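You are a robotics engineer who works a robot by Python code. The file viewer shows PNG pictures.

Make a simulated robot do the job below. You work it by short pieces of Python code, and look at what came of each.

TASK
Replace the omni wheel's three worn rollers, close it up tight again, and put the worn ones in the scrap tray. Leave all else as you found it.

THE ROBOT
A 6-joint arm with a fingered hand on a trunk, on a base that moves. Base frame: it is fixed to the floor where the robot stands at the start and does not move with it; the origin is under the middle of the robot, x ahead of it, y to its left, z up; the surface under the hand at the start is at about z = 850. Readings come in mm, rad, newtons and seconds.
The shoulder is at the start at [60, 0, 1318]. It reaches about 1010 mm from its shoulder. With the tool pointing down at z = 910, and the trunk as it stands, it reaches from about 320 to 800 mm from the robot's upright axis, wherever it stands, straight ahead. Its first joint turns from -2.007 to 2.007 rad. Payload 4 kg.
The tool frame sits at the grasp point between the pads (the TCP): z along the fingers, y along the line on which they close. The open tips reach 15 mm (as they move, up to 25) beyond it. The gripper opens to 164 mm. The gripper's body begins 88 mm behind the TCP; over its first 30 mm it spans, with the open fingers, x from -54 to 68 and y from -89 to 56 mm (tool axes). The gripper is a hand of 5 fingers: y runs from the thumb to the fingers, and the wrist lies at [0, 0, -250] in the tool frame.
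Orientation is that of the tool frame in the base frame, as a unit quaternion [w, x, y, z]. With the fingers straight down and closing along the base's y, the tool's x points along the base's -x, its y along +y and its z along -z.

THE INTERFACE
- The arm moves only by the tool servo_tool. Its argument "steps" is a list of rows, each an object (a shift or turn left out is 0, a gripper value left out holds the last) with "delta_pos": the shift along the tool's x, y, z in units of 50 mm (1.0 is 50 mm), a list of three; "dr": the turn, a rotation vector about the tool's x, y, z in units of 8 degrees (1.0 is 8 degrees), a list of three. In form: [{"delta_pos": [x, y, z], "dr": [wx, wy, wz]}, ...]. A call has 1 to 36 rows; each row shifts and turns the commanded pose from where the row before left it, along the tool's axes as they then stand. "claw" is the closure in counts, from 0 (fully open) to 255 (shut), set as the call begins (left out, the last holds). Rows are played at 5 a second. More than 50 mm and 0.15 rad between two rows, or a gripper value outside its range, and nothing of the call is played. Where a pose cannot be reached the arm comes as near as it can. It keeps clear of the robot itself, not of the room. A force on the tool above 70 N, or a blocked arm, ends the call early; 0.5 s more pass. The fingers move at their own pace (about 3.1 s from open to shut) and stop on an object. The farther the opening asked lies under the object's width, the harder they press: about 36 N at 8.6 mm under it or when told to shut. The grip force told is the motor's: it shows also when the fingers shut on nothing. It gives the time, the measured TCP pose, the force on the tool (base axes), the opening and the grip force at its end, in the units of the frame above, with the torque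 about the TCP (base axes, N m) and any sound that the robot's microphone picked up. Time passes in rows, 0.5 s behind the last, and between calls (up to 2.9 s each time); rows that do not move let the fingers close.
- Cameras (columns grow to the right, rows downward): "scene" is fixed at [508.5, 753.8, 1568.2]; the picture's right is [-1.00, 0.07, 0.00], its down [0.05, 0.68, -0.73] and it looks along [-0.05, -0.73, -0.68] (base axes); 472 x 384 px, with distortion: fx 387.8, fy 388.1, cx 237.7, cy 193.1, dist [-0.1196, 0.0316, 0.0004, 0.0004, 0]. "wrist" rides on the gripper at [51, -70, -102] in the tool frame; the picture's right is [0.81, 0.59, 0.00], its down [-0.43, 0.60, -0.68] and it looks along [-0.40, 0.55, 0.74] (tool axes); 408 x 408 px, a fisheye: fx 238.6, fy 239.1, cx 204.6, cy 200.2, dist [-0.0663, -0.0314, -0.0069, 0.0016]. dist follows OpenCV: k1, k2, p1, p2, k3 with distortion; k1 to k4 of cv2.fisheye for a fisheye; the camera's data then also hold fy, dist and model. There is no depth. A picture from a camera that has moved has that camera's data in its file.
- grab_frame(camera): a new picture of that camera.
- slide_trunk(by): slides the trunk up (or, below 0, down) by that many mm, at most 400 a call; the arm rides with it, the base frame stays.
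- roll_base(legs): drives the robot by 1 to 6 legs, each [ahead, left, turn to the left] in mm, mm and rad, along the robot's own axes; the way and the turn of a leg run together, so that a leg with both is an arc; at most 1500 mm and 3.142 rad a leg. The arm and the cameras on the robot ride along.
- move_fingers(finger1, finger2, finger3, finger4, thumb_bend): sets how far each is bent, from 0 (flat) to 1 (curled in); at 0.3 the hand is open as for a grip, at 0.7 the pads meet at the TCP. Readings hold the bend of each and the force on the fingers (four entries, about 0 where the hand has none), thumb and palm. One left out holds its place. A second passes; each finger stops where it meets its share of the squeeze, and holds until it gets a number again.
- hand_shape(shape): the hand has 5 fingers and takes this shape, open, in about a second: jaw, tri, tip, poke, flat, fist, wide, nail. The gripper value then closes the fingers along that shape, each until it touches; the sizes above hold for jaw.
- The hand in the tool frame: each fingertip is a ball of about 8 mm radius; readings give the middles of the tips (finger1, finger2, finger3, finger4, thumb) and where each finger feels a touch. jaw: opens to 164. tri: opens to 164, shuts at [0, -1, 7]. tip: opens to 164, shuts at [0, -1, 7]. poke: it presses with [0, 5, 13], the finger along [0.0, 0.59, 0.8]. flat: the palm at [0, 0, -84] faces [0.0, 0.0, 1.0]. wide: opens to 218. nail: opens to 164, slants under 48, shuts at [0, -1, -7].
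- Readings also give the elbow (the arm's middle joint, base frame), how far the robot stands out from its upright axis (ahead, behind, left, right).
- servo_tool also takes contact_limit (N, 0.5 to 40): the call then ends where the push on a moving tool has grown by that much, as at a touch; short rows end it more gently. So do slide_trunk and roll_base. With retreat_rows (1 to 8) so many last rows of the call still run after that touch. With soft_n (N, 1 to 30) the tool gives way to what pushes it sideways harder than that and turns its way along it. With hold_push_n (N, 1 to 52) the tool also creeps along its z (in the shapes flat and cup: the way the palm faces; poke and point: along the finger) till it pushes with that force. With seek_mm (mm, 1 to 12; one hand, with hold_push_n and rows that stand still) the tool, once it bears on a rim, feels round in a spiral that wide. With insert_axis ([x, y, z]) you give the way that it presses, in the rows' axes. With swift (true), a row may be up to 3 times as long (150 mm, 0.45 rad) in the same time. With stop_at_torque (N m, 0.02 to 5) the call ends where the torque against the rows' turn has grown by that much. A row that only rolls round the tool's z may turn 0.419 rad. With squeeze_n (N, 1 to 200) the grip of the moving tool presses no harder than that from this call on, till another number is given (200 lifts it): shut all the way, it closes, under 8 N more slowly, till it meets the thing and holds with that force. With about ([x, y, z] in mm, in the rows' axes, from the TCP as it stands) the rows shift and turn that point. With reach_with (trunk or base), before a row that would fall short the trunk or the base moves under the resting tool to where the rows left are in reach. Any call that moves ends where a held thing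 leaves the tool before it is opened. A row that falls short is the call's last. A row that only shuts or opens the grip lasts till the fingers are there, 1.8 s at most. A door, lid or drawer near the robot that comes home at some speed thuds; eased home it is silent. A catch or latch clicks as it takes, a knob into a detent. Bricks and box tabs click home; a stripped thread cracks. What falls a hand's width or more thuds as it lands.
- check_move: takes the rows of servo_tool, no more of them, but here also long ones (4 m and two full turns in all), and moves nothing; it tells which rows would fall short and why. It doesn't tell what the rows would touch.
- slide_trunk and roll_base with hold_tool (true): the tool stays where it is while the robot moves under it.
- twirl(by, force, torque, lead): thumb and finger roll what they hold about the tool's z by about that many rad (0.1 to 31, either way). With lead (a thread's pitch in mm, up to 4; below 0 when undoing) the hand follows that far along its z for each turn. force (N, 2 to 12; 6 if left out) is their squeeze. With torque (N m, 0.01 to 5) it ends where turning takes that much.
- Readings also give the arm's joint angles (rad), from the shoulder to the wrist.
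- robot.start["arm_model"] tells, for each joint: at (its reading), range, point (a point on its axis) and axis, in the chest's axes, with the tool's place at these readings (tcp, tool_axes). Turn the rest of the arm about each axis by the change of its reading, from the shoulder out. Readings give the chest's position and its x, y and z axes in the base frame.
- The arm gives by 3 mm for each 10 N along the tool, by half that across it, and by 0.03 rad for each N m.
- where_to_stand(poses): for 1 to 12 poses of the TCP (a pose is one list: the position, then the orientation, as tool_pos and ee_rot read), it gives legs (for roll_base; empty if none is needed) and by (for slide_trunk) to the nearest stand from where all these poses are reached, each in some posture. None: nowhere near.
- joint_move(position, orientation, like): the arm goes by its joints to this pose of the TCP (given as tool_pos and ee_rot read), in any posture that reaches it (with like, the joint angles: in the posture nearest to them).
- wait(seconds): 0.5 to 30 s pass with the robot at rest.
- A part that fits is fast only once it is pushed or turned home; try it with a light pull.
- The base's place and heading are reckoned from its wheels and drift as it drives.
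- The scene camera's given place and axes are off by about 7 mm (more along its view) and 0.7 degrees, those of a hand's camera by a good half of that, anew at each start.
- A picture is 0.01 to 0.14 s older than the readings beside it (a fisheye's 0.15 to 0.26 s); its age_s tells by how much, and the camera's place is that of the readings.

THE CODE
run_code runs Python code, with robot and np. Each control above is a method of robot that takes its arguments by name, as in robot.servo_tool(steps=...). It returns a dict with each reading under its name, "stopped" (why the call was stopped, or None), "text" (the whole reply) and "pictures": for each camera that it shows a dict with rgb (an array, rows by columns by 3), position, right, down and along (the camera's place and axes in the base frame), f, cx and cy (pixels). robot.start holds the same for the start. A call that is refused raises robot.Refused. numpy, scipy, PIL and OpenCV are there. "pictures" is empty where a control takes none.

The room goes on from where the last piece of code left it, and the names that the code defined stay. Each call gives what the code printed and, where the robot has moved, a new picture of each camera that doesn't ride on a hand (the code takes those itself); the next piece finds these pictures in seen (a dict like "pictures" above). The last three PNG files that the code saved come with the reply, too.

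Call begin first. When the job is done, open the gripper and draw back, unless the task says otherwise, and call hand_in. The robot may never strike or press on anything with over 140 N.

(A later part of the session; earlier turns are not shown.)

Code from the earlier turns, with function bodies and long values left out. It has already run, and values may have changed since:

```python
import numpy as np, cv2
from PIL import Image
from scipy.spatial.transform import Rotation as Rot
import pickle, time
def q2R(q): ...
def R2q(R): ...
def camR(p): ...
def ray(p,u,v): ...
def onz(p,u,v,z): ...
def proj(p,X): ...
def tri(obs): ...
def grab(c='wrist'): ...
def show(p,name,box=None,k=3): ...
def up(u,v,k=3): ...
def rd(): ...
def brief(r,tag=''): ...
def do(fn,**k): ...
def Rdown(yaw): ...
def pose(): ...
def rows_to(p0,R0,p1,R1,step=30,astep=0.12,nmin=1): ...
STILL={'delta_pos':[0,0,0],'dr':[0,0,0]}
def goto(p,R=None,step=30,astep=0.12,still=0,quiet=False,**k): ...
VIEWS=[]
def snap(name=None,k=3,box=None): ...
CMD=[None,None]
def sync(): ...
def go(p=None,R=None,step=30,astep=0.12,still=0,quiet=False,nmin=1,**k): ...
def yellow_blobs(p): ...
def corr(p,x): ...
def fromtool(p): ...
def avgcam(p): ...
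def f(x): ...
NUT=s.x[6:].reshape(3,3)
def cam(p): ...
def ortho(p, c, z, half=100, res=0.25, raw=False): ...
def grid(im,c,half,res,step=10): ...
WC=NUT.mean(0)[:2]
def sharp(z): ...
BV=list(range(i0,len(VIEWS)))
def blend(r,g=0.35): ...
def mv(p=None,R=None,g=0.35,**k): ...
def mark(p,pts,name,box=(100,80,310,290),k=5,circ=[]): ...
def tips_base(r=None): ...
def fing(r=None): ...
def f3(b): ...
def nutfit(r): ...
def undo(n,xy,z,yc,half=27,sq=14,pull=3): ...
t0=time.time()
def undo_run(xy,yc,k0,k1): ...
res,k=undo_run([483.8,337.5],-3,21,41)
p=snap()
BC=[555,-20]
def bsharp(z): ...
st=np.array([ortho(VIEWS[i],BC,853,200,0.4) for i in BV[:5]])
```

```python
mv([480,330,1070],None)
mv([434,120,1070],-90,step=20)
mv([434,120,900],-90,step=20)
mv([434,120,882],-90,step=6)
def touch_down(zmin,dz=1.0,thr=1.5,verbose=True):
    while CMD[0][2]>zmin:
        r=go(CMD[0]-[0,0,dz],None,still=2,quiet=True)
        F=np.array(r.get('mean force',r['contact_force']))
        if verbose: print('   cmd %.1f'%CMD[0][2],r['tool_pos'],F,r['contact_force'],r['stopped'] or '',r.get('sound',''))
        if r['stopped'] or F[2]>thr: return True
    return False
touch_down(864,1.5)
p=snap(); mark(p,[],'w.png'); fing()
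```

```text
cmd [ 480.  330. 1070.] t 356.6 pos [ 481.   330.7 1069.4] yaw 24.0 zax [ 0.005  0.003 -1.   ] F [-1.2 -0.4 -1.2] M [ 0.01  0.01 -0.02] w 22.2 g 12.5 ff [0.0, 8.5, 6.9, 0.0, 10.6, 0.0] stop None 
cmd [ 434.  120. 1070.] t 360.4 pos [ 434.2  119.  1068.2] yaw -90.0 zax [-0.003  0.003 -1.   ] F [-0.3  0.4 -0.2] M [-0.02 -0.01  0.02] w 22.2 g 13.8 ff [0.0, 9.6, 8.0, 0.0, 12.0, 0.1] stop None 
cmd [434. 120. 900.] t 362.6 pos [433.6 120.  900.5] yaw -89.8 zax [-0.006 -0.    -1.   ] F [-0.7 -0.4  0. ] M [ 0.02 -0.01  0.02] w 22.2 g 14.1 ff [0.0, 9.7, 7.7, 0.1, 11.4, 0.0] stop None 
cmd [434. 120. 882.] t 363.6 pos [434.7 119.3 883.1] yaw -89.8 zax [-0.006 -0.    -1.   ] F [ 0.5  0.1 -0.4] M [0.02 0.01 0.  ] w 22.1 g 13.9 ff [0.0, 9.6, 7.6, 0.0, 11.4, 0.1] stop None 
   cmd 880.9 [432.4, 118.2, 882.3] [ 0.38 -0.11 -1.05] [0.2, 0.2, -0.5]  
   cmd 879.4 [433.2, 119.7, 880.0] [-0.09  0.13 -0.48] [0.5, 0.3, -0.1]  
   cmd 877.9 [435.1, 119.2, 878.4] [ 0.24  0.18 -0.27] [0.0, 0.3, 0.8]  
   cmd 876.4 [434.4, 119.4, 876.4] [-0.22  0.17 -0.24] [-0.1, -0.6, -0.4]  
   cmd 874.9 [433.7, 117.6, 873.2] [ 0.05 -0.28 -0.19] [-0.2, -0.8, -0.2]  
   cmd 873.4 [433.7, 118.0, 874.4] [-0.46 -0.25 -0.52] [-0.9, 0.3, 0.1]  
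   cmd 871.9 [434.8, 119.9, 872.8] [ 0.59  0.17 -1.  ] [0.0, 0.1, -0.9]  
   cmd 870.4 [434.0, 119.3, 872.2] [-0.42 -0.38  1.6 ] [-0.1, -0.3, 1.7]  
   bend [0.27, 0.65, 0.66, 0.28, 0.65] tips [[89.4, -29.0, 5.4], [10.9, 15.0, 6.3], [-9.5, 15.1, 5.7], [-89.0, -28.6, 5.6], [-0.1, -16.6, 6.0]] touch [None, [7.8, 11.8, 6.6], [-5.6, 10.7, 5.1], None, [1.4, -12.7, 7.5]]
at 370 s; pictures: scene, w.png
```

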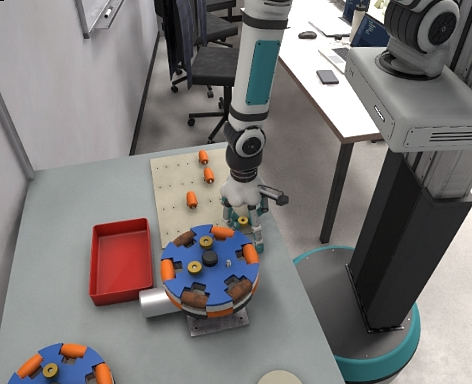

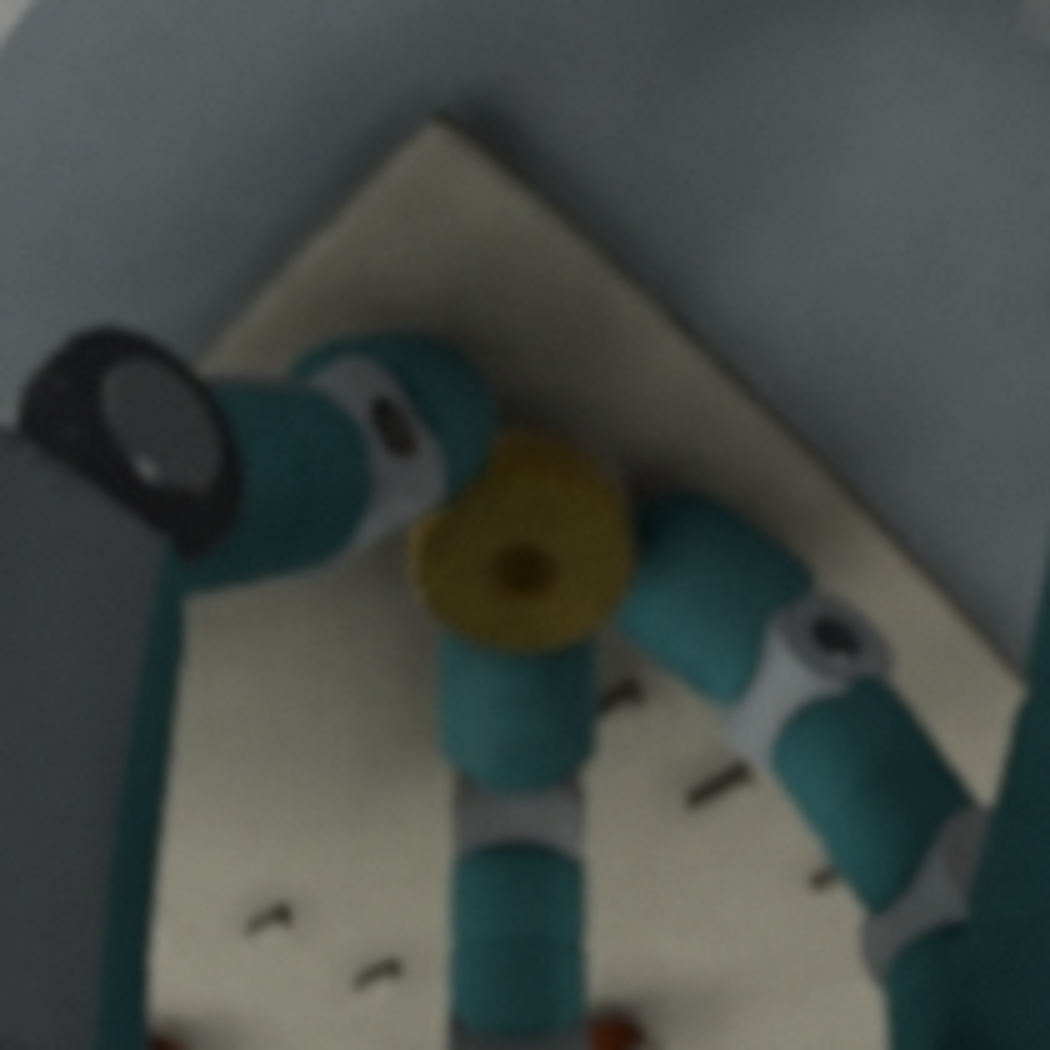

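```python
r=do('servo_tool',steps=[STILL]*3,claw=200); brief(r)
mv([434,120,900],None,step=8)
p=snap(); ims=[mark(p,[[434,120,869.5]],None,k=3)]
mv([434,120,1060],None)
na=NUT[0]
mv([na[0],na[1],1050],-99,step=25)
mv([na[0],na[1],1022],-99,step=10,claw=203)
p=snap(); ims.append(mark(p,list(NUT),None,k=3,circ=[(n,13,[0,0,1]) for n in NUT]))
Image.fromarray(np.hstack(ims)).save('m.png')
```

```text
t 371.6 pos [435.1 118.9 869.9] yaw -89.8 zax [-0.003 -0.    -1.   ] F [1.  0.2 0.4] M [ 0.01  0.   -0.02] w 35.5 g 4.9 ff [0.1, 2.0, 1.8, 0.1, 2.9, 0.0] stop None 
cmd [434. 120. 900.] t 372.6 pos [434.1 119.  875.9] yaw -89.8 zax [-0.006 -0.    -1.   ] F [0.  0.5 0.1] M [0.02 0.   0.02] w 34.2 g 0.1 ff [0.0, 0.0, 0.1, 0.1, 0.0, 0.0] stop stopped in row 3: the held thing left the tool; the commanded pose is now the measured one 
cmd [ 434.  120. 1060.] t 375.0 pos [ 432.7  120.8 1060.9] yaw -89.8 zax [-0.003 -0.    -1.   ] F [-0.1 -0.4 -0.1] M [0.01 0.02 0.  ] w 34.2 g 0.2 ff [0.0, 0.0, 0.0, 0.0, 0.0, 0.0] stop None 
cmd [ 522.7  289.1 1050. ] t 377.1 pos [ 522.4  289.6 1050. ] yaw -98.8 zax [ 0.001 -0.007 -1.   ] F [ 0.7  0.9 -0.2] M [-0.03  0.02  0.  ] w 34.2 g 0.0 ff [0.0, 0.1, 0.1, 0.1, 0.0, 0.1] stop None 
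cmd [ 522.7  289.1 1022. ] t 378.1 pos [ 523.8  288.8 1021.6] yaw -99.2 zax [ 0.     0.003 -1.   ] F [ 0.4 -0.7 -0.5] M [-0.01 -0.01 -0.01] w 33.6 g 0.1 ff [0.0, 0.0, 0.1, 0.0, 0.0, 0.0] stop None
at 379 s; pictures: scene, m.png
```

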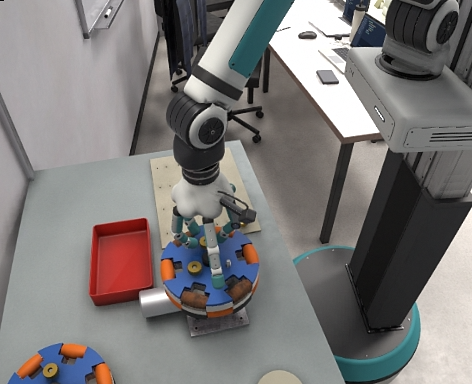

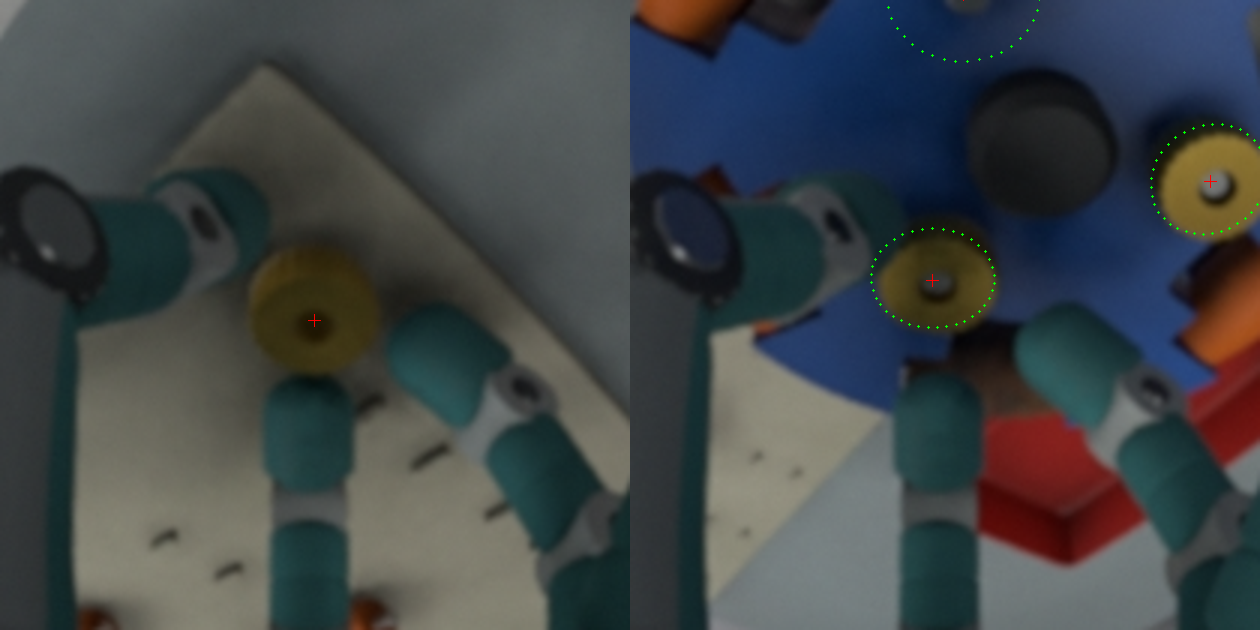

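```python
mv([na[0],na[1],1006.5],-99-25,step=4,astep=0.148) if False else None
mv([na[0],na[1],1006.5],-99,step=3,still=1)
mv(None,-99-27,astep=0.148)
r=do('servo_tool',steps=[STILL]*4,claw=238,squeeze_n=25); brief(r); print(nutfit(r))
for d in [1,2,3,4,6,8,11,15,20,30,42,54]:
    r=go([na[0],na[1],1006.5],-126+d,quiet=True); R=q2R(r['ee_rot'])
    print(d,'%.1f'%(np.degrees(np.arctan2(-R[0,1],R[1,1]))+126),r['moment'],r['contact_force'],r.get('sound',''),r['stopped'] or '')
r=do('servo_tool',steps=[STILL]*2,claw=203); brief(r)
```

```text
cmd [ 522.7  289.1 1006.5] t 380.1 pos [ 521.9  289.2 1007. ] yaw -99.2 zax [ 0.     0.003 -1.   ] F [0.  0.8 0.2] M [ 0.   -0.02  0.  ] w 33.8 g 0.0 ff [0.0, 0.0, 0.1, 0.0, 0.1, 0.0] stop None 
cmd [ 522.4  289.2 1006.7] t 381.3 pos [ 521.5  288.3 1006.6] yaw -126.0 zax [-0.004 -0.002 -1.   ] F [ 0.  -0.7 -0.2] M [0.02 0.   0.03] w 33.8 g 0.1 ff [0.0, 0.0, 0.1, 0.0, 0.0, 0.0] stop None 
 t 383.2 pos [ 522.6  289.4 1004.9] yaw -125.6 zax [-0.005 -0.003 -1.   ] F [ 0.3 -0.1  0.2] M [ 0.01 -0.01 -0.01] w 20.9 g 24.9 ff [0.1, 14.2, 13.2, 0.1, 22.8, 0.1] stop None 
(array([1.7789117 , 0.49807867]), np.float64(17.071251879465347))
1 0.8 [0.01, 0.01, -0.05] [0.0, -0.5, 1.2]  
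2 1.7 [0.0, 0.02, -0.03] [0.4, 0.4, 0.3]  
3 2.6 [0.03, -0.01, -0.04] [-0.2, -0.3, 0.1]  
4 3.7 [-0.01, 0.01, -0.04] [0.3, -1.4, 0.0]  
6 5.8 [-0.02, -0.03, -0.04] [0.4, -1.1, -0.4]  
8 7.8 [0.01, -0.01, -0.01] [-0.1, -0.8, 0.4]  
11 10.8 [-0.02, 0.02, -0.04] [0.3, -0.4, 0.5]  
15 15.1 [-0.01, 0.0, -0.02] [0.7, -0.6, -0.4]  
20 19.9 [0.02, -0.01, -0.02] [0.2, 0.2, 0.2]  
30 29.8 [0.02, -0.02, 0.02] [0.4, -0.5, -0.9]  
42 41.9 [-0.05, 0.03, -0.03] [0.3, -1.6, -0.7]  
54 53.8 [0.02, 0.01, -0.01] [0.9, -1.9, -0.1]  
 t 391.4 pos [ 523.4  287.9 1005.5] yaw -72.2 zax [ 0.002 -0.004 -1.   ] F [-0.3  1.2  0.4] M [0.02 0.   0.02] w 33.0 g 0.0 ff [0.0, 0.0, 0.0, 0.0, 0.0, 0.1] stop None
at 391 s; pictures: scene
```

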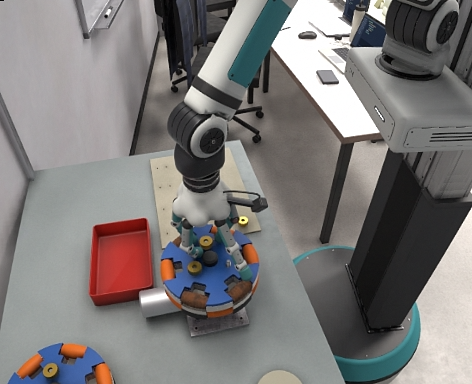

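```python
t0=time.time()
res,k=undo_run([na[0],na[1]],-99,1,34); print(res,k,time.time()-t0)
if res=='free': mv([na[0],na[1],1045],None,step=6)
p=snap(); mark(p,list(NUT),'w.png',circ=[(n,13,[0,0,1]) for n in NUT]); fing()
```

```text
1 z 1006.5 0 w 20.8 20.7 c [-0.6  0.7] F0 [-1.1  0.9 -0.2] F1 [-1.5 -0.9 -0.1] Mz -0.03 F2 [ 0.   0.6 -6.4] pos [522.7, 289.3, 1007.2] z1 1006.1  
2 z 1006.5 0 w 22.3 22.6 c [ 0.3 -0. ] F0 [ 1.3  0.3 -0.5] F1 [0.2 1.4 0.5] Mz -0.03 F2 [ 2.4  0.2 -5. ] pos [522.2, 288.2, 1006.6] z1 1006.9  
3 z 1006.5 0 w 22.9 22.1 c [-0.4  0.8] F0 [-0.3 -0.9  0.3] F1 [0.1 0.1 0.5] Mz -0.02 F2 [ 1.  -1.4 -6.4] pos [523.3, 289.0, 1007.4] z1 1005.7  
4 z 1006.5 0 w 22.0 21.8 c [ 1.3 -0.1] F0 [ 0.8  1.4 -0.4] F1 [0.  3.3 0.4] Mz -0.03 F2 [ 0.3  1.6 -5.3] pos [522.6, 288.9, 1006.1] z1 1004.6  
5 z 1006.5 0 w 20.9 20.2 c [0.9 0.3] F0 [-0.2  0.  -0.4] F1 [ 3.2 -0.6  0.7] Mz -0.04 F2 [ 3.2  0.2 -3.4] pos [522.4, 290.6, 1006.7] z1 1007.1  
6 z 1006.5 0 w 22.8 22.6 c [0.2 1. ] F0 [-0.3  0.2  0.8] F1 [-0.1 -0.4 -0.5] Mz -0.01 F2 [ 0.  -1.1 -5.9] pos [522.9, 290.0, 1007.6] z1 1005.6  
7 z 1006.6 0 w 20.1 20.4 c [0.1 0.3] F0 [-0.4 -0.2  0. ] F1 [ 0.5 -1.3  0.2] Mz -0.03 F2 [ 1.7 -1.6 -4.8] pos [522.8, 288.6, 1007.5] z1 1006.0  
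8 z 1006.8 0 w 21.7 21.7 c [0.5 1. ] F0 [ 0.5 -0.4 -0.5] F1 [ 2.9 -0.5 -0.4] Mz 0.0 F2 [ 1.9  0.7 -5.4] pos [522.3, 286.9, 1006.9] z1 1005.9  
9 z 1007.0 0 w 20.3 19.9 c [0.5 0.9] F0 [ 1.1 -0.8 -0.4] F1 [ 4.4 -1.2 -0.1] Mz -0.01 F2 [ 1.5 -0.8 -6.1] pos [523.0, 288.7, 1006.2] z1 1005.8  
10 z 1007.2 0 w 20.4 21.1 c [1.5 1.3] F0 [ 0.7 -1.2  0.4] F1 [ 1.3 -2.8  0.4] Mz -0.02 F2 [ 0.5 -1.4 -4. ] pos [522.9, 287.1, 1006.2] z1 1005.9  
11 z 1007.5 0 w 25.3 24.7 c [0.7 0.6] F0 [ 0.6 -1.   0.2] F1 [ 2.6 -0.1  0.1] Mz 0.02 F2 [ 2.1 -0.5 -6.8] pos [523.3, 289.4, 1006.3] z1 1004.9  
12 z 1007.7 0 w 21.5 20.6 c [0.1 0.2] F0 [ 0.9 -0.2 -0.3] F1 [ 0.1 -1.1  0.1] Mz 0.0 F2 [ 0.4 -0.4 -4.7] pos [523.3, 288.9, 1006.5] z1 1005.9  
13 z 1007.9 0 w 20.7 20.5 c [1.2 1.4] F0 [ 1.1 -0.9 -0.4] F1 [-0.4  0.7 -0.4] Mz -0.04 F2 [ 0.7  0.  -6.9] pos [523.9, 287.8, 1006.5] z1 1005.7  
14 z 1008.1 0 w 21.3 21.0 c [0.2 0.7] F0 [-0.2  2.1  0.2] F1 [0.1 0.  0.4] Mz -0.01 F2 [ 0.1  1.5 -3.5] pos [523.0, 288.8, 1007.9] z1 1007.4  
15 z 1008.4 0 w 25.2 24.0 c [-0.1 -0.9] F0 [-0.2 -0.1  0.8] F1 [ 0.3 -0.7  0. ] Mz -0.06 F2 [ 0.2 -0.9 -8.4] pos [523.5, 288.8, 1008.8] z1 1007.0  
16 z 1008.6 0 w 20.0 20.0 c [0.7 0.1] F0 [1.2 0.5 1.2] F1 [ 1.2 -0.6  1.2] Mz -0.02 F2 [ 2.8 -0.9 -5.2] pos [523.3, 288.8, 1008.9] z1 1007.5  
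17 z 1008.8 0 w 21.3 21.0 c [0.2 0.8] F0 [-1.   0.1 -1. ] F1 [-0.4  0.4 -0.3] Mz -0.02 F2 [ 1.2  0.5 -4.4] pos [523.4, 289.3, 1008.4] z1 1006.5  
18 z 1009.0 0 w 21.8 21.8 c [1.  0.9] F0 [0.7 0.6 0.6] F1 [ 1.3 -0.7 -2.3] Mz -0.03 F2 [ 0.5 -0.7 -8.4] pos [522.9, 289.6, 1009.1] z1 1008.1  
19 z 1009.3 0 w 21.2 21.8 c [-0.3  0. ] F0 [-0.4  1.1  0.8] F1 [ 2.4 -0.6 -0.3] Mz -0.02 F2 [ 2.8 -1.  -6. ] pos [523.0, 289.9, 1009.9] z1 1008.6  
20 z 1009.5 0 w 21.2 20.8 c [0.6 0. ] F0 [ 0.9 -0.6 -0.6] F1 [ 2.7 -1.4 -0.6] Mz -0.05 F2 [ 3.4 -0.4 -5.1] pos [522.6, 287.4, 1008.2] z1 1007.6  
21 z 1009.7 0 w 24.6 23.9 c [-0.3  0.1] F0 [ 0.7 -0.6 -0.7] F1 [ 2.9 -0.7  0.1] Mz -0.05 F2 [ 4.2 -0.7 -5.4] pos [522.1, 288.6, 1008.1] z1 1008.5  
22 z 1010.0 0 w 25.5 24.3 c [1.  0.7] F0 [ 1.3 -0.1  0.4] F1 [ 2.8 -1.3 -0.4] Mz 0.0 F2 [ 3.5  0.6 -5.4] pos [522.0, 289.2, 1010.8] z1 1007.8  
23 z 1010.2 0 w 20.9 20.4 c [0.5 0.9] F0 [ 1.1 -1.7  0.2] F1 [ 2.3 -4.2 -0.3] Mz -0.01 F2 [ 2.8 -3.7 -5.1] pos [523.5, 289.5, 1008.8] z1 1008.9  
24 z 1010.4 0 w 19.9 20.3 c [-0.5  0. ] F0 [ 0.7 -1.8  0.2] F1 [ 2.1 -0.5 -0.6] Mz -0.03 F2 [ 1.4  0.6 -5.3] pos [524.4, 287.7, 1010.3] z1 1011.0  
25 z 1010.6 0 w 25.4 24.5 c [-0.4  0.2] F0 [-1.5  1.6 -0.5] F1 [2.4 1.6 0.7] Mz -0.05 F2 [ 1.8  0.4 -4.2] pos [523.9, 289.2, 1010.9] z1 1010.4  
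26 z 1010.9 0 w 22.3 22.5 c [0.2 0.7] F0 [ 2.  -0.5  0. ] F1 [ 2.4 -0.5  0.3] Mz 0.02 F2 [ 1.4 -0.3 -4. ] pos [523.0, 288.0, 1010.8] z1 1009.7  
27 z 1011.1 0 w 25.6 24.2 c [1.  1.1] F0 [0.8 1.8 0.3] F1 [ 1.  -0.5  0.9] Mz 0.03 F2 [ 0.4  0.4 -0.3] pos [521.9, 289.2, 1013.4] z1 1010.4  
 more pull t 607.9 pos [ 523.   288.7 1017. ] yaw -71.9 zax [-0.002  0.001 -1.   ] F [ 0.3 -0.2 -0.2] M [0.02 0.02 0.  ] w 24.2 g 9.9 ff [0.1, 5.6, 3.9, 0.0, 6.7, 0.1] stop None 
free 27 393.6062638759613
cmd [ 522.7  289.1 1045. ] t 609.4 pos [ 522.7  287.9 1044.7] yaw -71.9 zax [-0.002  0.001 -1.   ] F [-0.1  0.6 -0.3] M [ 0.   -0.01 -0.01] w 24.2 g 9.5 ff [0.0, 5.8, 3.7, 0.0, 6.8, 0.0] stop None 
   bend [0.27, 0.65, 0.66, 0.27, 0.64] tips [[88.9, -28.3, 5.5], [11.8, 15.9, 6.3], [-11.4, 14.8, 4.5], [-88.9, -28.9, 5.0], [0.1, -17.8, 6.0]] touch [None, [8.1, 12.1, 5.8], [-6.7, 8.6, 5.5], None, [0.8, -12.6, 6.6]]
at 610 s; pictures: scene, w.png
```

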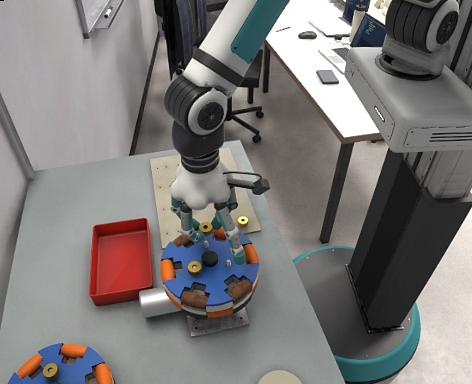

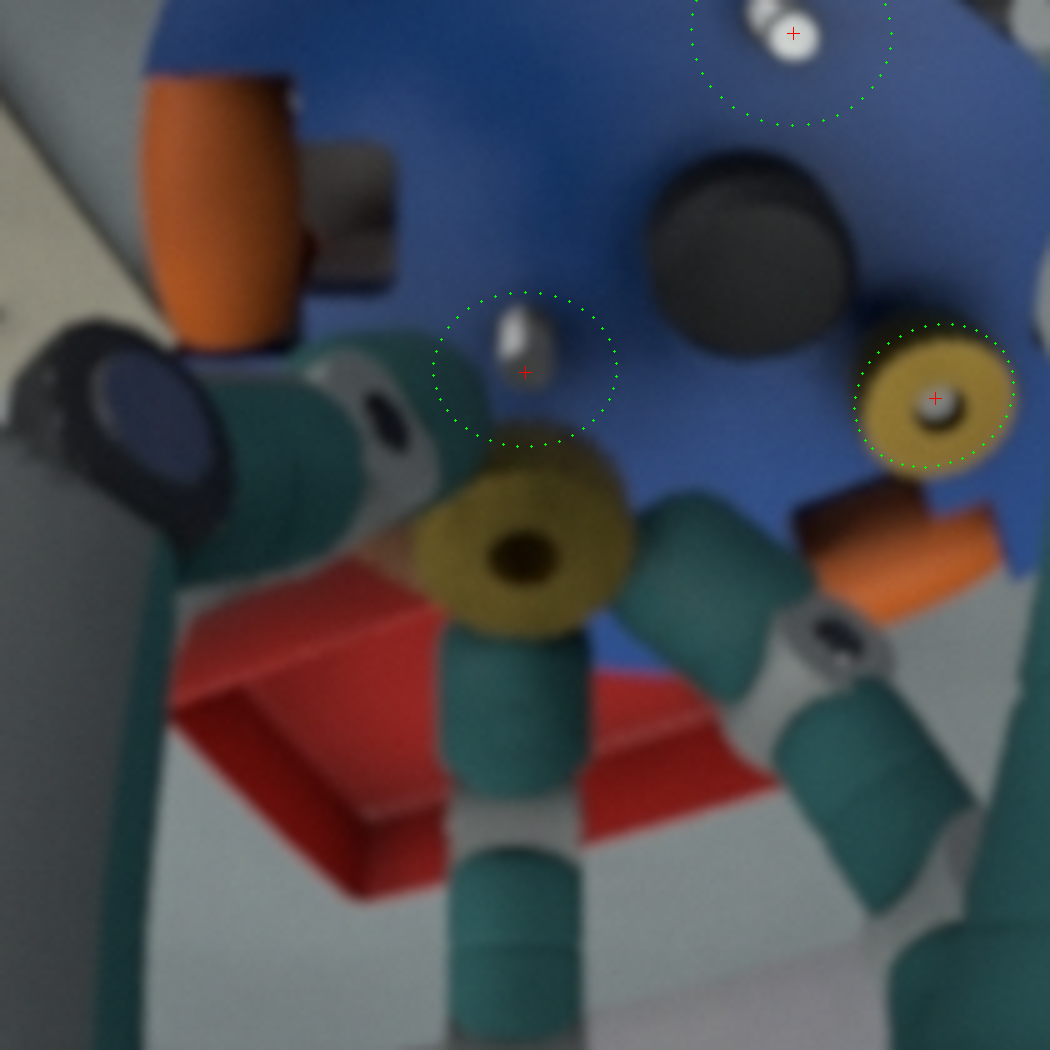

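```python
def put_nut(xy):
    mv([CMD[0][0],CMD[0][1],1065],None,quiet=True)
    mv([xy[0],xy[1],1065],-90,step=20,quiet=True)
    mv([xy[0],xy[1],900],-90,step=20,quiet=True)
    mv([xy[0],xy[1],879],-90,step=6)
    touch_down(866,1.2,1.0)
    go(CMD[0]+[0,0,1.0],None,quiet=True)
    r=do('servo_tool',steps=[STILL]*5,claw=200); brief(r)
    mv([xy[0],xy[1],900],None,step=8)
    p=snap(); im=mark(p,[[xy[0],xy[1],869.5]],None,k=3)
    mv([xy[0],xy[1],1060],None,quiet=True)
    return im
ims=[put_nut([434,55])]
nc=NUT[2]
mv([nc[0],nc[1],1050],-123,step=25)
mv([nc[0],nc[1],1022],-123,step=10,claw=203)
p=snap(); ims.append(mark(p,list(NUT),None,k=3,circ=[(n,13,[0,0,1]) for n in NUT]))
Image.fromarray(np.hstack(ims)).save('m.png')
```

```text
cmd [434.  55. 879.] t 616.9 pos [434.5  55.7 878.5] yaw -89.8 zax [ 0.004  0.001 -1.   ] F [ 0.8  0.  -0.4] M [-0.01 -0.01 -0.04] w 24.7 g 9.6 ff [0.1, 5.5, 3.8, 0.1, 6.1, 0.0] stop None 
   cmd 877.6 [432.6, 54.8, 876.8] [ 0.13  0.02 -0.32] [-0.8, 0.3, 0.0]  
   cmd 876.4 [433.3, 54.8, 876.6] [-0.12  0.25 -0.57] [-1.3, 0.0, -1.5]  
   cmd 875.2 [433.2, 54.8, 876.6] [-0.38  0.08 -0.99] [0.1, -1.0, -0.2]  
   cmd 874.0 [434.5, 54.6, 873.0] [ 0.38  0.19 -0.34] [0.2, -0.5, -0.6]  
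   cmd 872.8 [434.4, 54.6, 873.1] [-0.01 -0.02 -0.51] [0.1, -0.5, -0.2]  
   cmd 871.6 [434.5, 54.3, 873.2] [-0.07 -0.71  1.96] [-0.1, -0.3, 1.3]  
 t 624.1 pos [434.   55.4 872.9] yaw -89.8 zax [ 0.004  0.004 -1.   ] F [-0.3  0.9  0.1] M [-0.03 -0.02 -0.02] w 35.6 g 0.0 ff [0.0, 0.1, 0.0, 0.0, 0.0, 0.1] stop None 
cmd [434.  55. 900.] t 625.4 pos [432.8  53.7 898.9] yaw -89.8 zax [ 0.004  0.004 -1.   ] F [-1.   0.4  0. ] M [ 0.02  0.02 -0.02] w 35.6 g 0.1 ff [0.1, 0.0, 0.0, 0.0, 0.0, 0.0] stop None 
cmd [ 544.8  347.1 1050. ] t 630.5 pos [ 544.8  346.2 1048. ] yaw -123.0 zax [-0.007 -0.004 -1.   ] F [-0.1  0.3  0.3] M [-0.02 -0.02 -0.01] w 35.6 g 0.0 ff [0.0, 0.1, 0.1, 0.1, 0.0, 0.0] stop None 
cmd [ 544.8  347.1 1022. ] t 631.6 pos [ 546.7  347.5 1022.9] yaw -123.4 zax [ 0.001 -0.006 -1.   ] F [ 1.  -0.3 -0.1] M [-0.04 -0.02  0.02] w 32.9 g 0.0 ff [0.0, 0.1, 0.0, 0.0, 0.0, 0.1] stop None
at 632 s; pictures: scene, m.png
```

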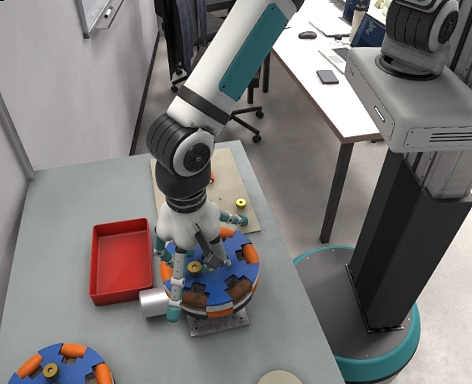

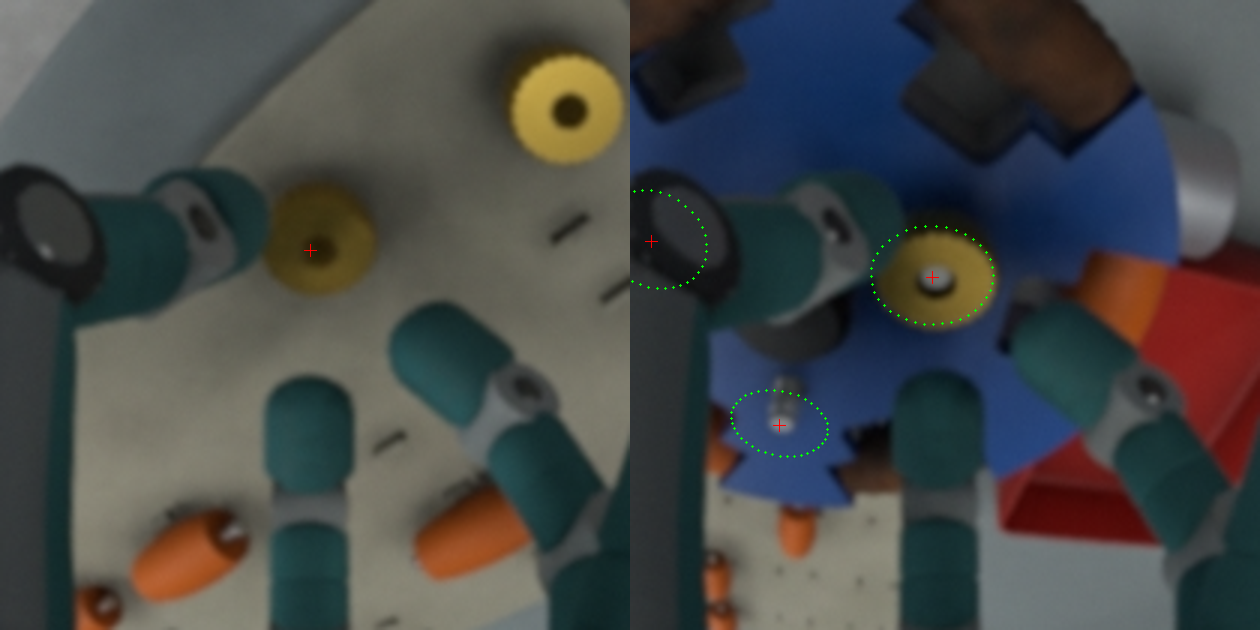

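```python
t0=time.time()
mv([nc[0],nc[1],1006.5],-123,step=3,still=1)
print(undo(1,[nc[0],nc[1]],1006.5,-123,sq=22))
res,k=undo_run([nc[0],nc[1]],-123,1,34); print(res,k,time.time()-t0)
if res=='free': mv([nc[0],nc[1],1045],None,step=6)
p=snap(); mark(p,list(NUT),'w.png',circ=[(n,13,[0,0,1]) for n in NUT]); fing()
```

```text
cmd [ 544.8  347.1 1006.5] t 633.5 pos [ 547.   347.7 1007.6] yaw -123.4 zax [ 0.003  0.004 -1.   ] F [0.1 0.  0.3] M [-0.01  0.    0.01] w 33.5 g 0.1 ff [0.1, 0.0, 0.0, 0.1, 0.1, 0.0] stop None 
0 w 20.2 19.5 c [2.2 0. ] F0 [0.3 1.1 0.3] F1 [ 2.1 -0.7  0.8] Mz -0.04 F2 [ 1.7 -0.8 -5. ] pos [545.3, 346.7, 1007.6] z1 1006.1  
on
1 z 1006.5 0 w 20.1 19.2 c [0.4 0.1] F0 [-0.9  1.3 -0.6] F1 [ 2.2  0.7 -0.1] Mz -0.01 F2 [ 1.2  1.4 -3.9] pos [544.8, 346.5, 1007.4] z1 1006.9  
2 z 1006.5 0 w 22.6 21.7 c [ 1.3 -0.9] F0 [-0.9  0.4  0.3] F1 [ 3.1 -1.7  0.2] Mz -0.04 F2 [ 1.8 -0.7 -3.5] pos [544.8, 345.7, 1007.3] z1 1006.9  
3 z 1006.5 0 w 19.4 19.4 c [ 1.1 -0.3] F0 [-2.2  0.7  0.3] F1 [-0.4 -1.   0.6] Mz -0.03 F2 [ 1.2 -2.5 -3.9] pos [545.1, 346.3, 1007.7] z1 1005.6  
4 z 1006.5 0 w 19.2 19.4 c [1.1 1.5] F0 [0.4 0.  0.2] F1 [ 0.5 -1.3  1.1] Mz -0.02 F2 [ 1.1 -0.2 -5.7] pos [544.5, 347.6, 1007.1] z1 1005.3  
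5 z 1006.5 0 w 24.3 23.6 c [-0.2  0.4] F0 [ 0.2  0.2 -0.7] F1 [0.6 1.9 1.1] Mz -0.04 F2 [ 0.4  1.5 -4.9] pos [544.4, 346.3, 1008.3] z1 1006.6  
6 z 1006.5 0 w 20.9 20.1 c [1.2 0.1] F0 [-0.4  0.7  0.2] F1 [ 1.6  0.8 -0.4] Mz 0.01 F2 [ 1.4 -0.2 -4.8] pos [544.7, 346.2, 1008.7] z1 1005.8  
7 z 1006.6 0 w 19.5 19.5 c [0.4 0.6] F0 [-0.7  0.2  0.2] F1 [ 2.2 -0.9  0.5] Mz -0.03 F2 [ 3.1 -1.1 -2.1] pos [546.0, 345.8, 1006.9] z1 1006.4  
 more pull t 695.3 pos [ 544.8  345.5 1009.5] yaw -96.0 zax [-0.003 -0.003 -1.   ] F [ 3.2  0.1 -8.9] M [ 0.    0.04 -0.02] w 19.4 g 14.4 ff [0.0, 9.3, 7.2, 0.0, 10.2, 0.1] stop None 
8 z 1006.8 0 w 23.2 23.2 c [0.7 0.2] F0 [0.1 0.2 0. ] F1 [ 2.7 -1.1  0.6] Mz -0.04 F2 [ 4.4 -0.3 -4. ] pos [544.5, 346.5, 1007.0] z1 1005.8  
9 z 1007.0 0 w 20.4 20.3 c [ 2.1 -0.5] F0 [ 0.  -0.6  0.6] F1 [ 1.  -0.9  0. ] Mz 0.0 F2 [ 2.4 -1.2 -4.4] pos [544.4, 345.8, 1007.1] z1 1006.6  
10 z 1007.2 0 w 21.3 20.7 c [2.1 0.4] F0 [-0.3  0.4 -0.9] F1 [-1.1 -0.9  0.6] Mz -0.03 F2 [-0.8 -1.1 -6.6] pos [544.6, 346.5, 1007.5] z1 1006.2  
11 z 1007.5 0 w 24.3 24.4 c [ 2.1 -0.6] F0 [0.  0.8 0. ] F1 [ 2.9 -1.  -0.2] Mz -0.03 F2 [ 3.9 -0.2 -5.1] pos [544.2, 346.7, 1007.0] z1 1006.2  
12 z 1007.7 0 w 20.4 20.5 c [0.8 0.3] F0 [-0.2  0.5 -0.2] F1 [-0.3 -2.   0.7] Mz -0.05 F2 [ 0.8 -1.4 -5.4] pos [544.1, 346.8, 1008.2] z1 1007.3  
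13 z 1007.9 0 w 21.1 21.2 c [1.4 0.2] F0 [1.  0.2 0.4] F1 [-0.1 -1.4 -0.8] Mz -0.02 F2 [ 0.4 -0.7 -6. ] pos [544.3, 348.1, 1007.1] z1 1006.0  
14 z 1008.1 0 w 20.8 20.5 c [-0.   0.7] F0 [0.9 0.8 1. ] F1 [0.2 2.  0.2] Mz -0.02 F2 [-1.5  1.9 -5.8] pos [544.4, 347.3, 1007.1] z1 1007.2  
15 z 1008.4 0 w 21.7 20.8 c [0.7 0.2] F0 [-1.4 -0.7 -0.2] F1 [ 1.8  0.1 -2.3] Mz 0.02 F2 [ 0.7 -0.1 -6.5] pos [545.6, 347.1, 1007.0] z1 1006.9  
16 z 1008.6 0 w 21.7 21.9 c [0.6 1. ] F0 [ 0.  -0.6 -0.2] F1 [ 2.5 -0.3  0.2] Mz 0.01 F2 [ 1.4  0.3 -3.9] pos [546.2, 347.7, 1009.8] z1 1008.8  
17 z 1008.8 0 w 19.5 19.3 c [ 1.6 -0.4] F0 [-0.6 -1.1 -0.4] F1 [ 2.7 -0.8  0.5] Mz -0.01 F2 [ 2.8 -0.7 -5.9] pos [545.4, 347.0, 1009.6] z1 1009.1  
18 z 1009.0 0 w 21.8 21.6 c [0.3 1. ] F0 [ 0.1  1.7 -0.4] F1 [ 0.2 -0.8  0.7] Mz -0.02 F2 [ 0.3 -0.8 -4.4] pos [545.5, 346.8, 1008.9] z1 1008.4  
19 z 1009.3 0 w 20.4 19.2 c [0.6 0.7] F0 [-1.8  0.8  0. ] F1 [-0.4 -2.   1.2] Mz -0.01 F2 [ 1.7 -1.7 -4.4] pos [544.2, 346.6, 1009.3] z1 1008.0  
20 z 1009.5 0 w 20.8 20.7 c [-0.3  0.9] F0 [-0.7  0.8 -0.2] F1 [-1.  -0.5  0.6] Mz -0.01 F2 [-0.8 -0.9 -4.8] pos [545.4, 347.3, 1007.9] z1 1008.0  
21 z 1009.7 0 w 23.5 22.6 c [-0.2  0.3] F0 [ 0.   0.4 -0.4] F1 [ 3.1  1.3 -0.5] Mz -0.04 F2 [ 3.1  1.  -6.2] pos [545.0, 347.3, 1008.7] z1 1007.8  
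22 z 1010.0 0 w 22.6 21.5 c [0.6 0.2] F0 [ 1.2 -0.9 -0.5] F1 [0.1 0.5 1. ] Mz 0.0 F2 [ 2.7 -2.6 -6.1] pos [544.6, 346.9, 1010.2] z1 1009.3  
23 z 1010.2 0 w 20.0 20.3 c [1.5 0.9] F0 [-0.7 -0.2 -0.4] F1 [-3.5  0.1  0.2] Mz -0.04 F2 [-2.   0.5 -5. ] pos [545.3, 346.7, 1010.5] z1 1008.9  
24 z 1010.4 0 w 21.4 20.7 c [0.6 1. ] F0 [-0.3  0.9  0.4] F1 [-0.2 -4.  -1.9] Mz -0.03 F2 [ 1.4 -0.8 -6.3] pos [543.8, 348.0, 1010.7] z1 1009.4  
25 z 1010.6 0 w 20.3 20.2 c [ 0.9 -0.4] F0 [-0.7  1.7  0.2] F1 [ 3.5 -1.5  0.7] Mz -0.06 F2 [ 3.9  0.  -6. ] pos [543.7, 346.5, 1010.2] z1 1008.6  
26 z 1010.9 0 w 22.2 21.7 c [0.8 1.4] F0 [0.3 1.2 0.9] F1 [ 0.6 -1.  -0.1] Mz 0.0 F2 [-0.1  0.2 -3.6] pos [543.9, 347.9, 1011.3] z1 1010.1  
27 z 1011.1 0 w 20.1 20.9 c [1.5 1.8] F0 [-1.1 -0.3 -0.2] F1 [ 0.3 -0.6  0.3] Mz 0.0 F2 [-0.3 -0.5 -1. ] pos [544.8, 347.2, 1012.6] z1 1008.6  
 more pull t 856.3 pos [ 543.7  346.1 1016.6] yaw -95.7 zax [ 0.001  0.001 -1.   ] F [-0.6 -0.6 -0.4] M [0.01 0.02 0.03] w 20.5 g 13.8 ff [0.1, 8.9, 8.5, 0.0, 12.0, 0.0] stop None 
free 27 387.3894910812378
cmd [ 544.8  347.1 1045. ] t 857.8 pos [ 543.5  347.4 1044.4] yaw -95.7 zax [ 0.001  0.001 -1.   ] F [ 0.3 -0.6 -1.5] M [-0.01 -0.05 -0.01] w 20.3 g 14.2 ff [0.0, 9.1, 8.3, 0.0, 12.1, 0.0] stop None 
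   bend [0.21, 0.64, 0.65, 0.27, 0.65] tips [[96.3, -31.1, 2.1], [11.8, 15.8, 7.3], [-10.4, 14.3, 5.7], [-89.4, -29.5, 4.7], [0.0, -16.1, 5.7]] touch [None, [7.7, 12.1, 6.2], [-6.0, 11.5, 6.3], None, [1.2, -11.9, 6.5]]
at 858 s; pictures: scene, w.png
```

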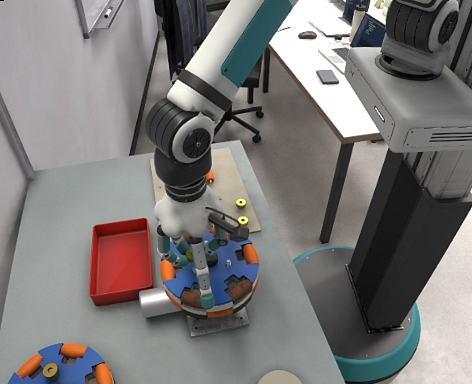

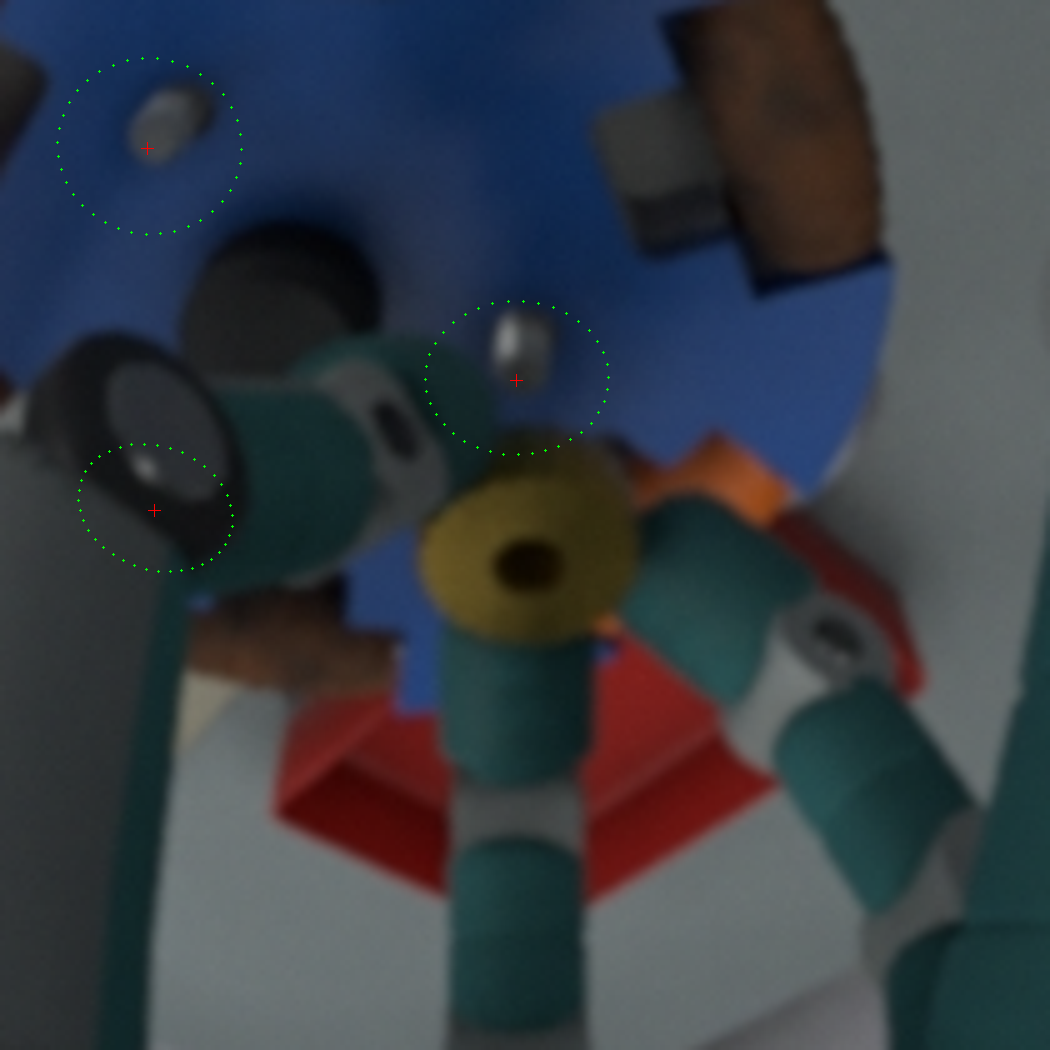

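```python
im=put_nut([436,-10])
Image.fromarray(im).save('n.png')
mv([500,300,1080],-90,claw=0,quiet=True)
i0=len(VIEWS)
for yaw,off,z in [(-180,(-10,-15),1040),(-120,(-10,-15),1040),(-60,(-10,-15),1040),(0,(-10,-15),1040),(60,(-10,-15),1040),(20,(10,10),1040)]:
    o=Rot.from_euler('z',yaw,degrees=True).apply([off[0],off[1],0])
    mv(np.r_[WC,z]+o,yaw,quiet=True); snap()
CV=list(range(i0,len(VIEWS)))
Image.fromarray(np.vstack([np.hstack([VIEWS[i]['rgb'] for i in CV[:3]]),np.hstack([VIEWS[i]['rgb'] for i in CV[3:]])])).save('m.png')
rowsim=[]
for z in [987,1000,1004,1008]:
    st=np.array([ortho(VIEWS[i],WC,z,50,0.2) for i in CV])
    rowsim.append(grid(np.clip(st.mean(0)*1.5,0,255).astype(np.uint8),WC,50,0.2))
Image.fromarray(np.vstack([np.hstack(rowsim[:2]),np.hstack(rowsim[2:])])).save('o.png')
```

```text
cmd [436. -10. 879.] t 866.9 pos [436.4 -10.4 880.5] yaw -90.1 zax [ 0.001  0.001 -1.   ] F [-0.2  0.6 -0.3] M [ 0.01 -0.03  0.  ] w 21.1 g 13.7 ff [0.1, 9.0, 8.4, 0.0, 11.8, 0.0] stop None 
   cmd 878.3 [436.5, -10.7, 879.0] [-0.38 -0.14 -0.58] [1.0, -0.8, -0.8]  
   cmd 877.1 [436.7, -10.1, 877.1] [-0.18  0.28 -0.7 ] [0.3, 0.0, -1.0]  
   cmd 875.9 [435.7, -9.9, 876.2] [-0.17  0.31 -0.45] [-0.3, 0.5, -0.4]  
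   cmd 874.7 [435.2, -9.7, 874.5] [-0.05 -0.04 -0.29] [-0.4, -1.2, 0.1]  
   cmd 873.5 [435.7, -10.2, 874.0] [ 0.11 -0.4  -0.77] [-0.7, -0.1, -1.6]  
   cmd 872.3 [437.1, -9.7, 870.9] [0.26 0.29 0.48] [-0.1, -1.7, 1.8]  
   cmd 871.1 [437.1, -9.9, 870.8] [ 0.54 -0.15  2.41] [0.7, 0.6, 2.7]  
 t 877.1 pos [436.8 -10.6 872.4] yaw -90.2 zax [ 0.006  0.003 -1.   ] F [ 1.3 -0.1  4.5] M [-0.02 -0.09  0.02] w 36.7 g 0.1 ff [0.0, 1.5, 2.6, 0.0, 0.1, 0.0] stop None 
cmd [436. -10. 900.] t 878.4 pos [434.5 -11.  900.4] yaw -90.1 zax [ 0.003 -0.    -1.   ] F [0.2 0.  0.5] M [ 0.   -0.01 -0.02] w 35.1 g 0.1 ff [0.0, 0.0, 0.0, 0.0, 0.0, 0.0] stop None
at 901 s; pictures: scene, n.png, m.png, o.png
```

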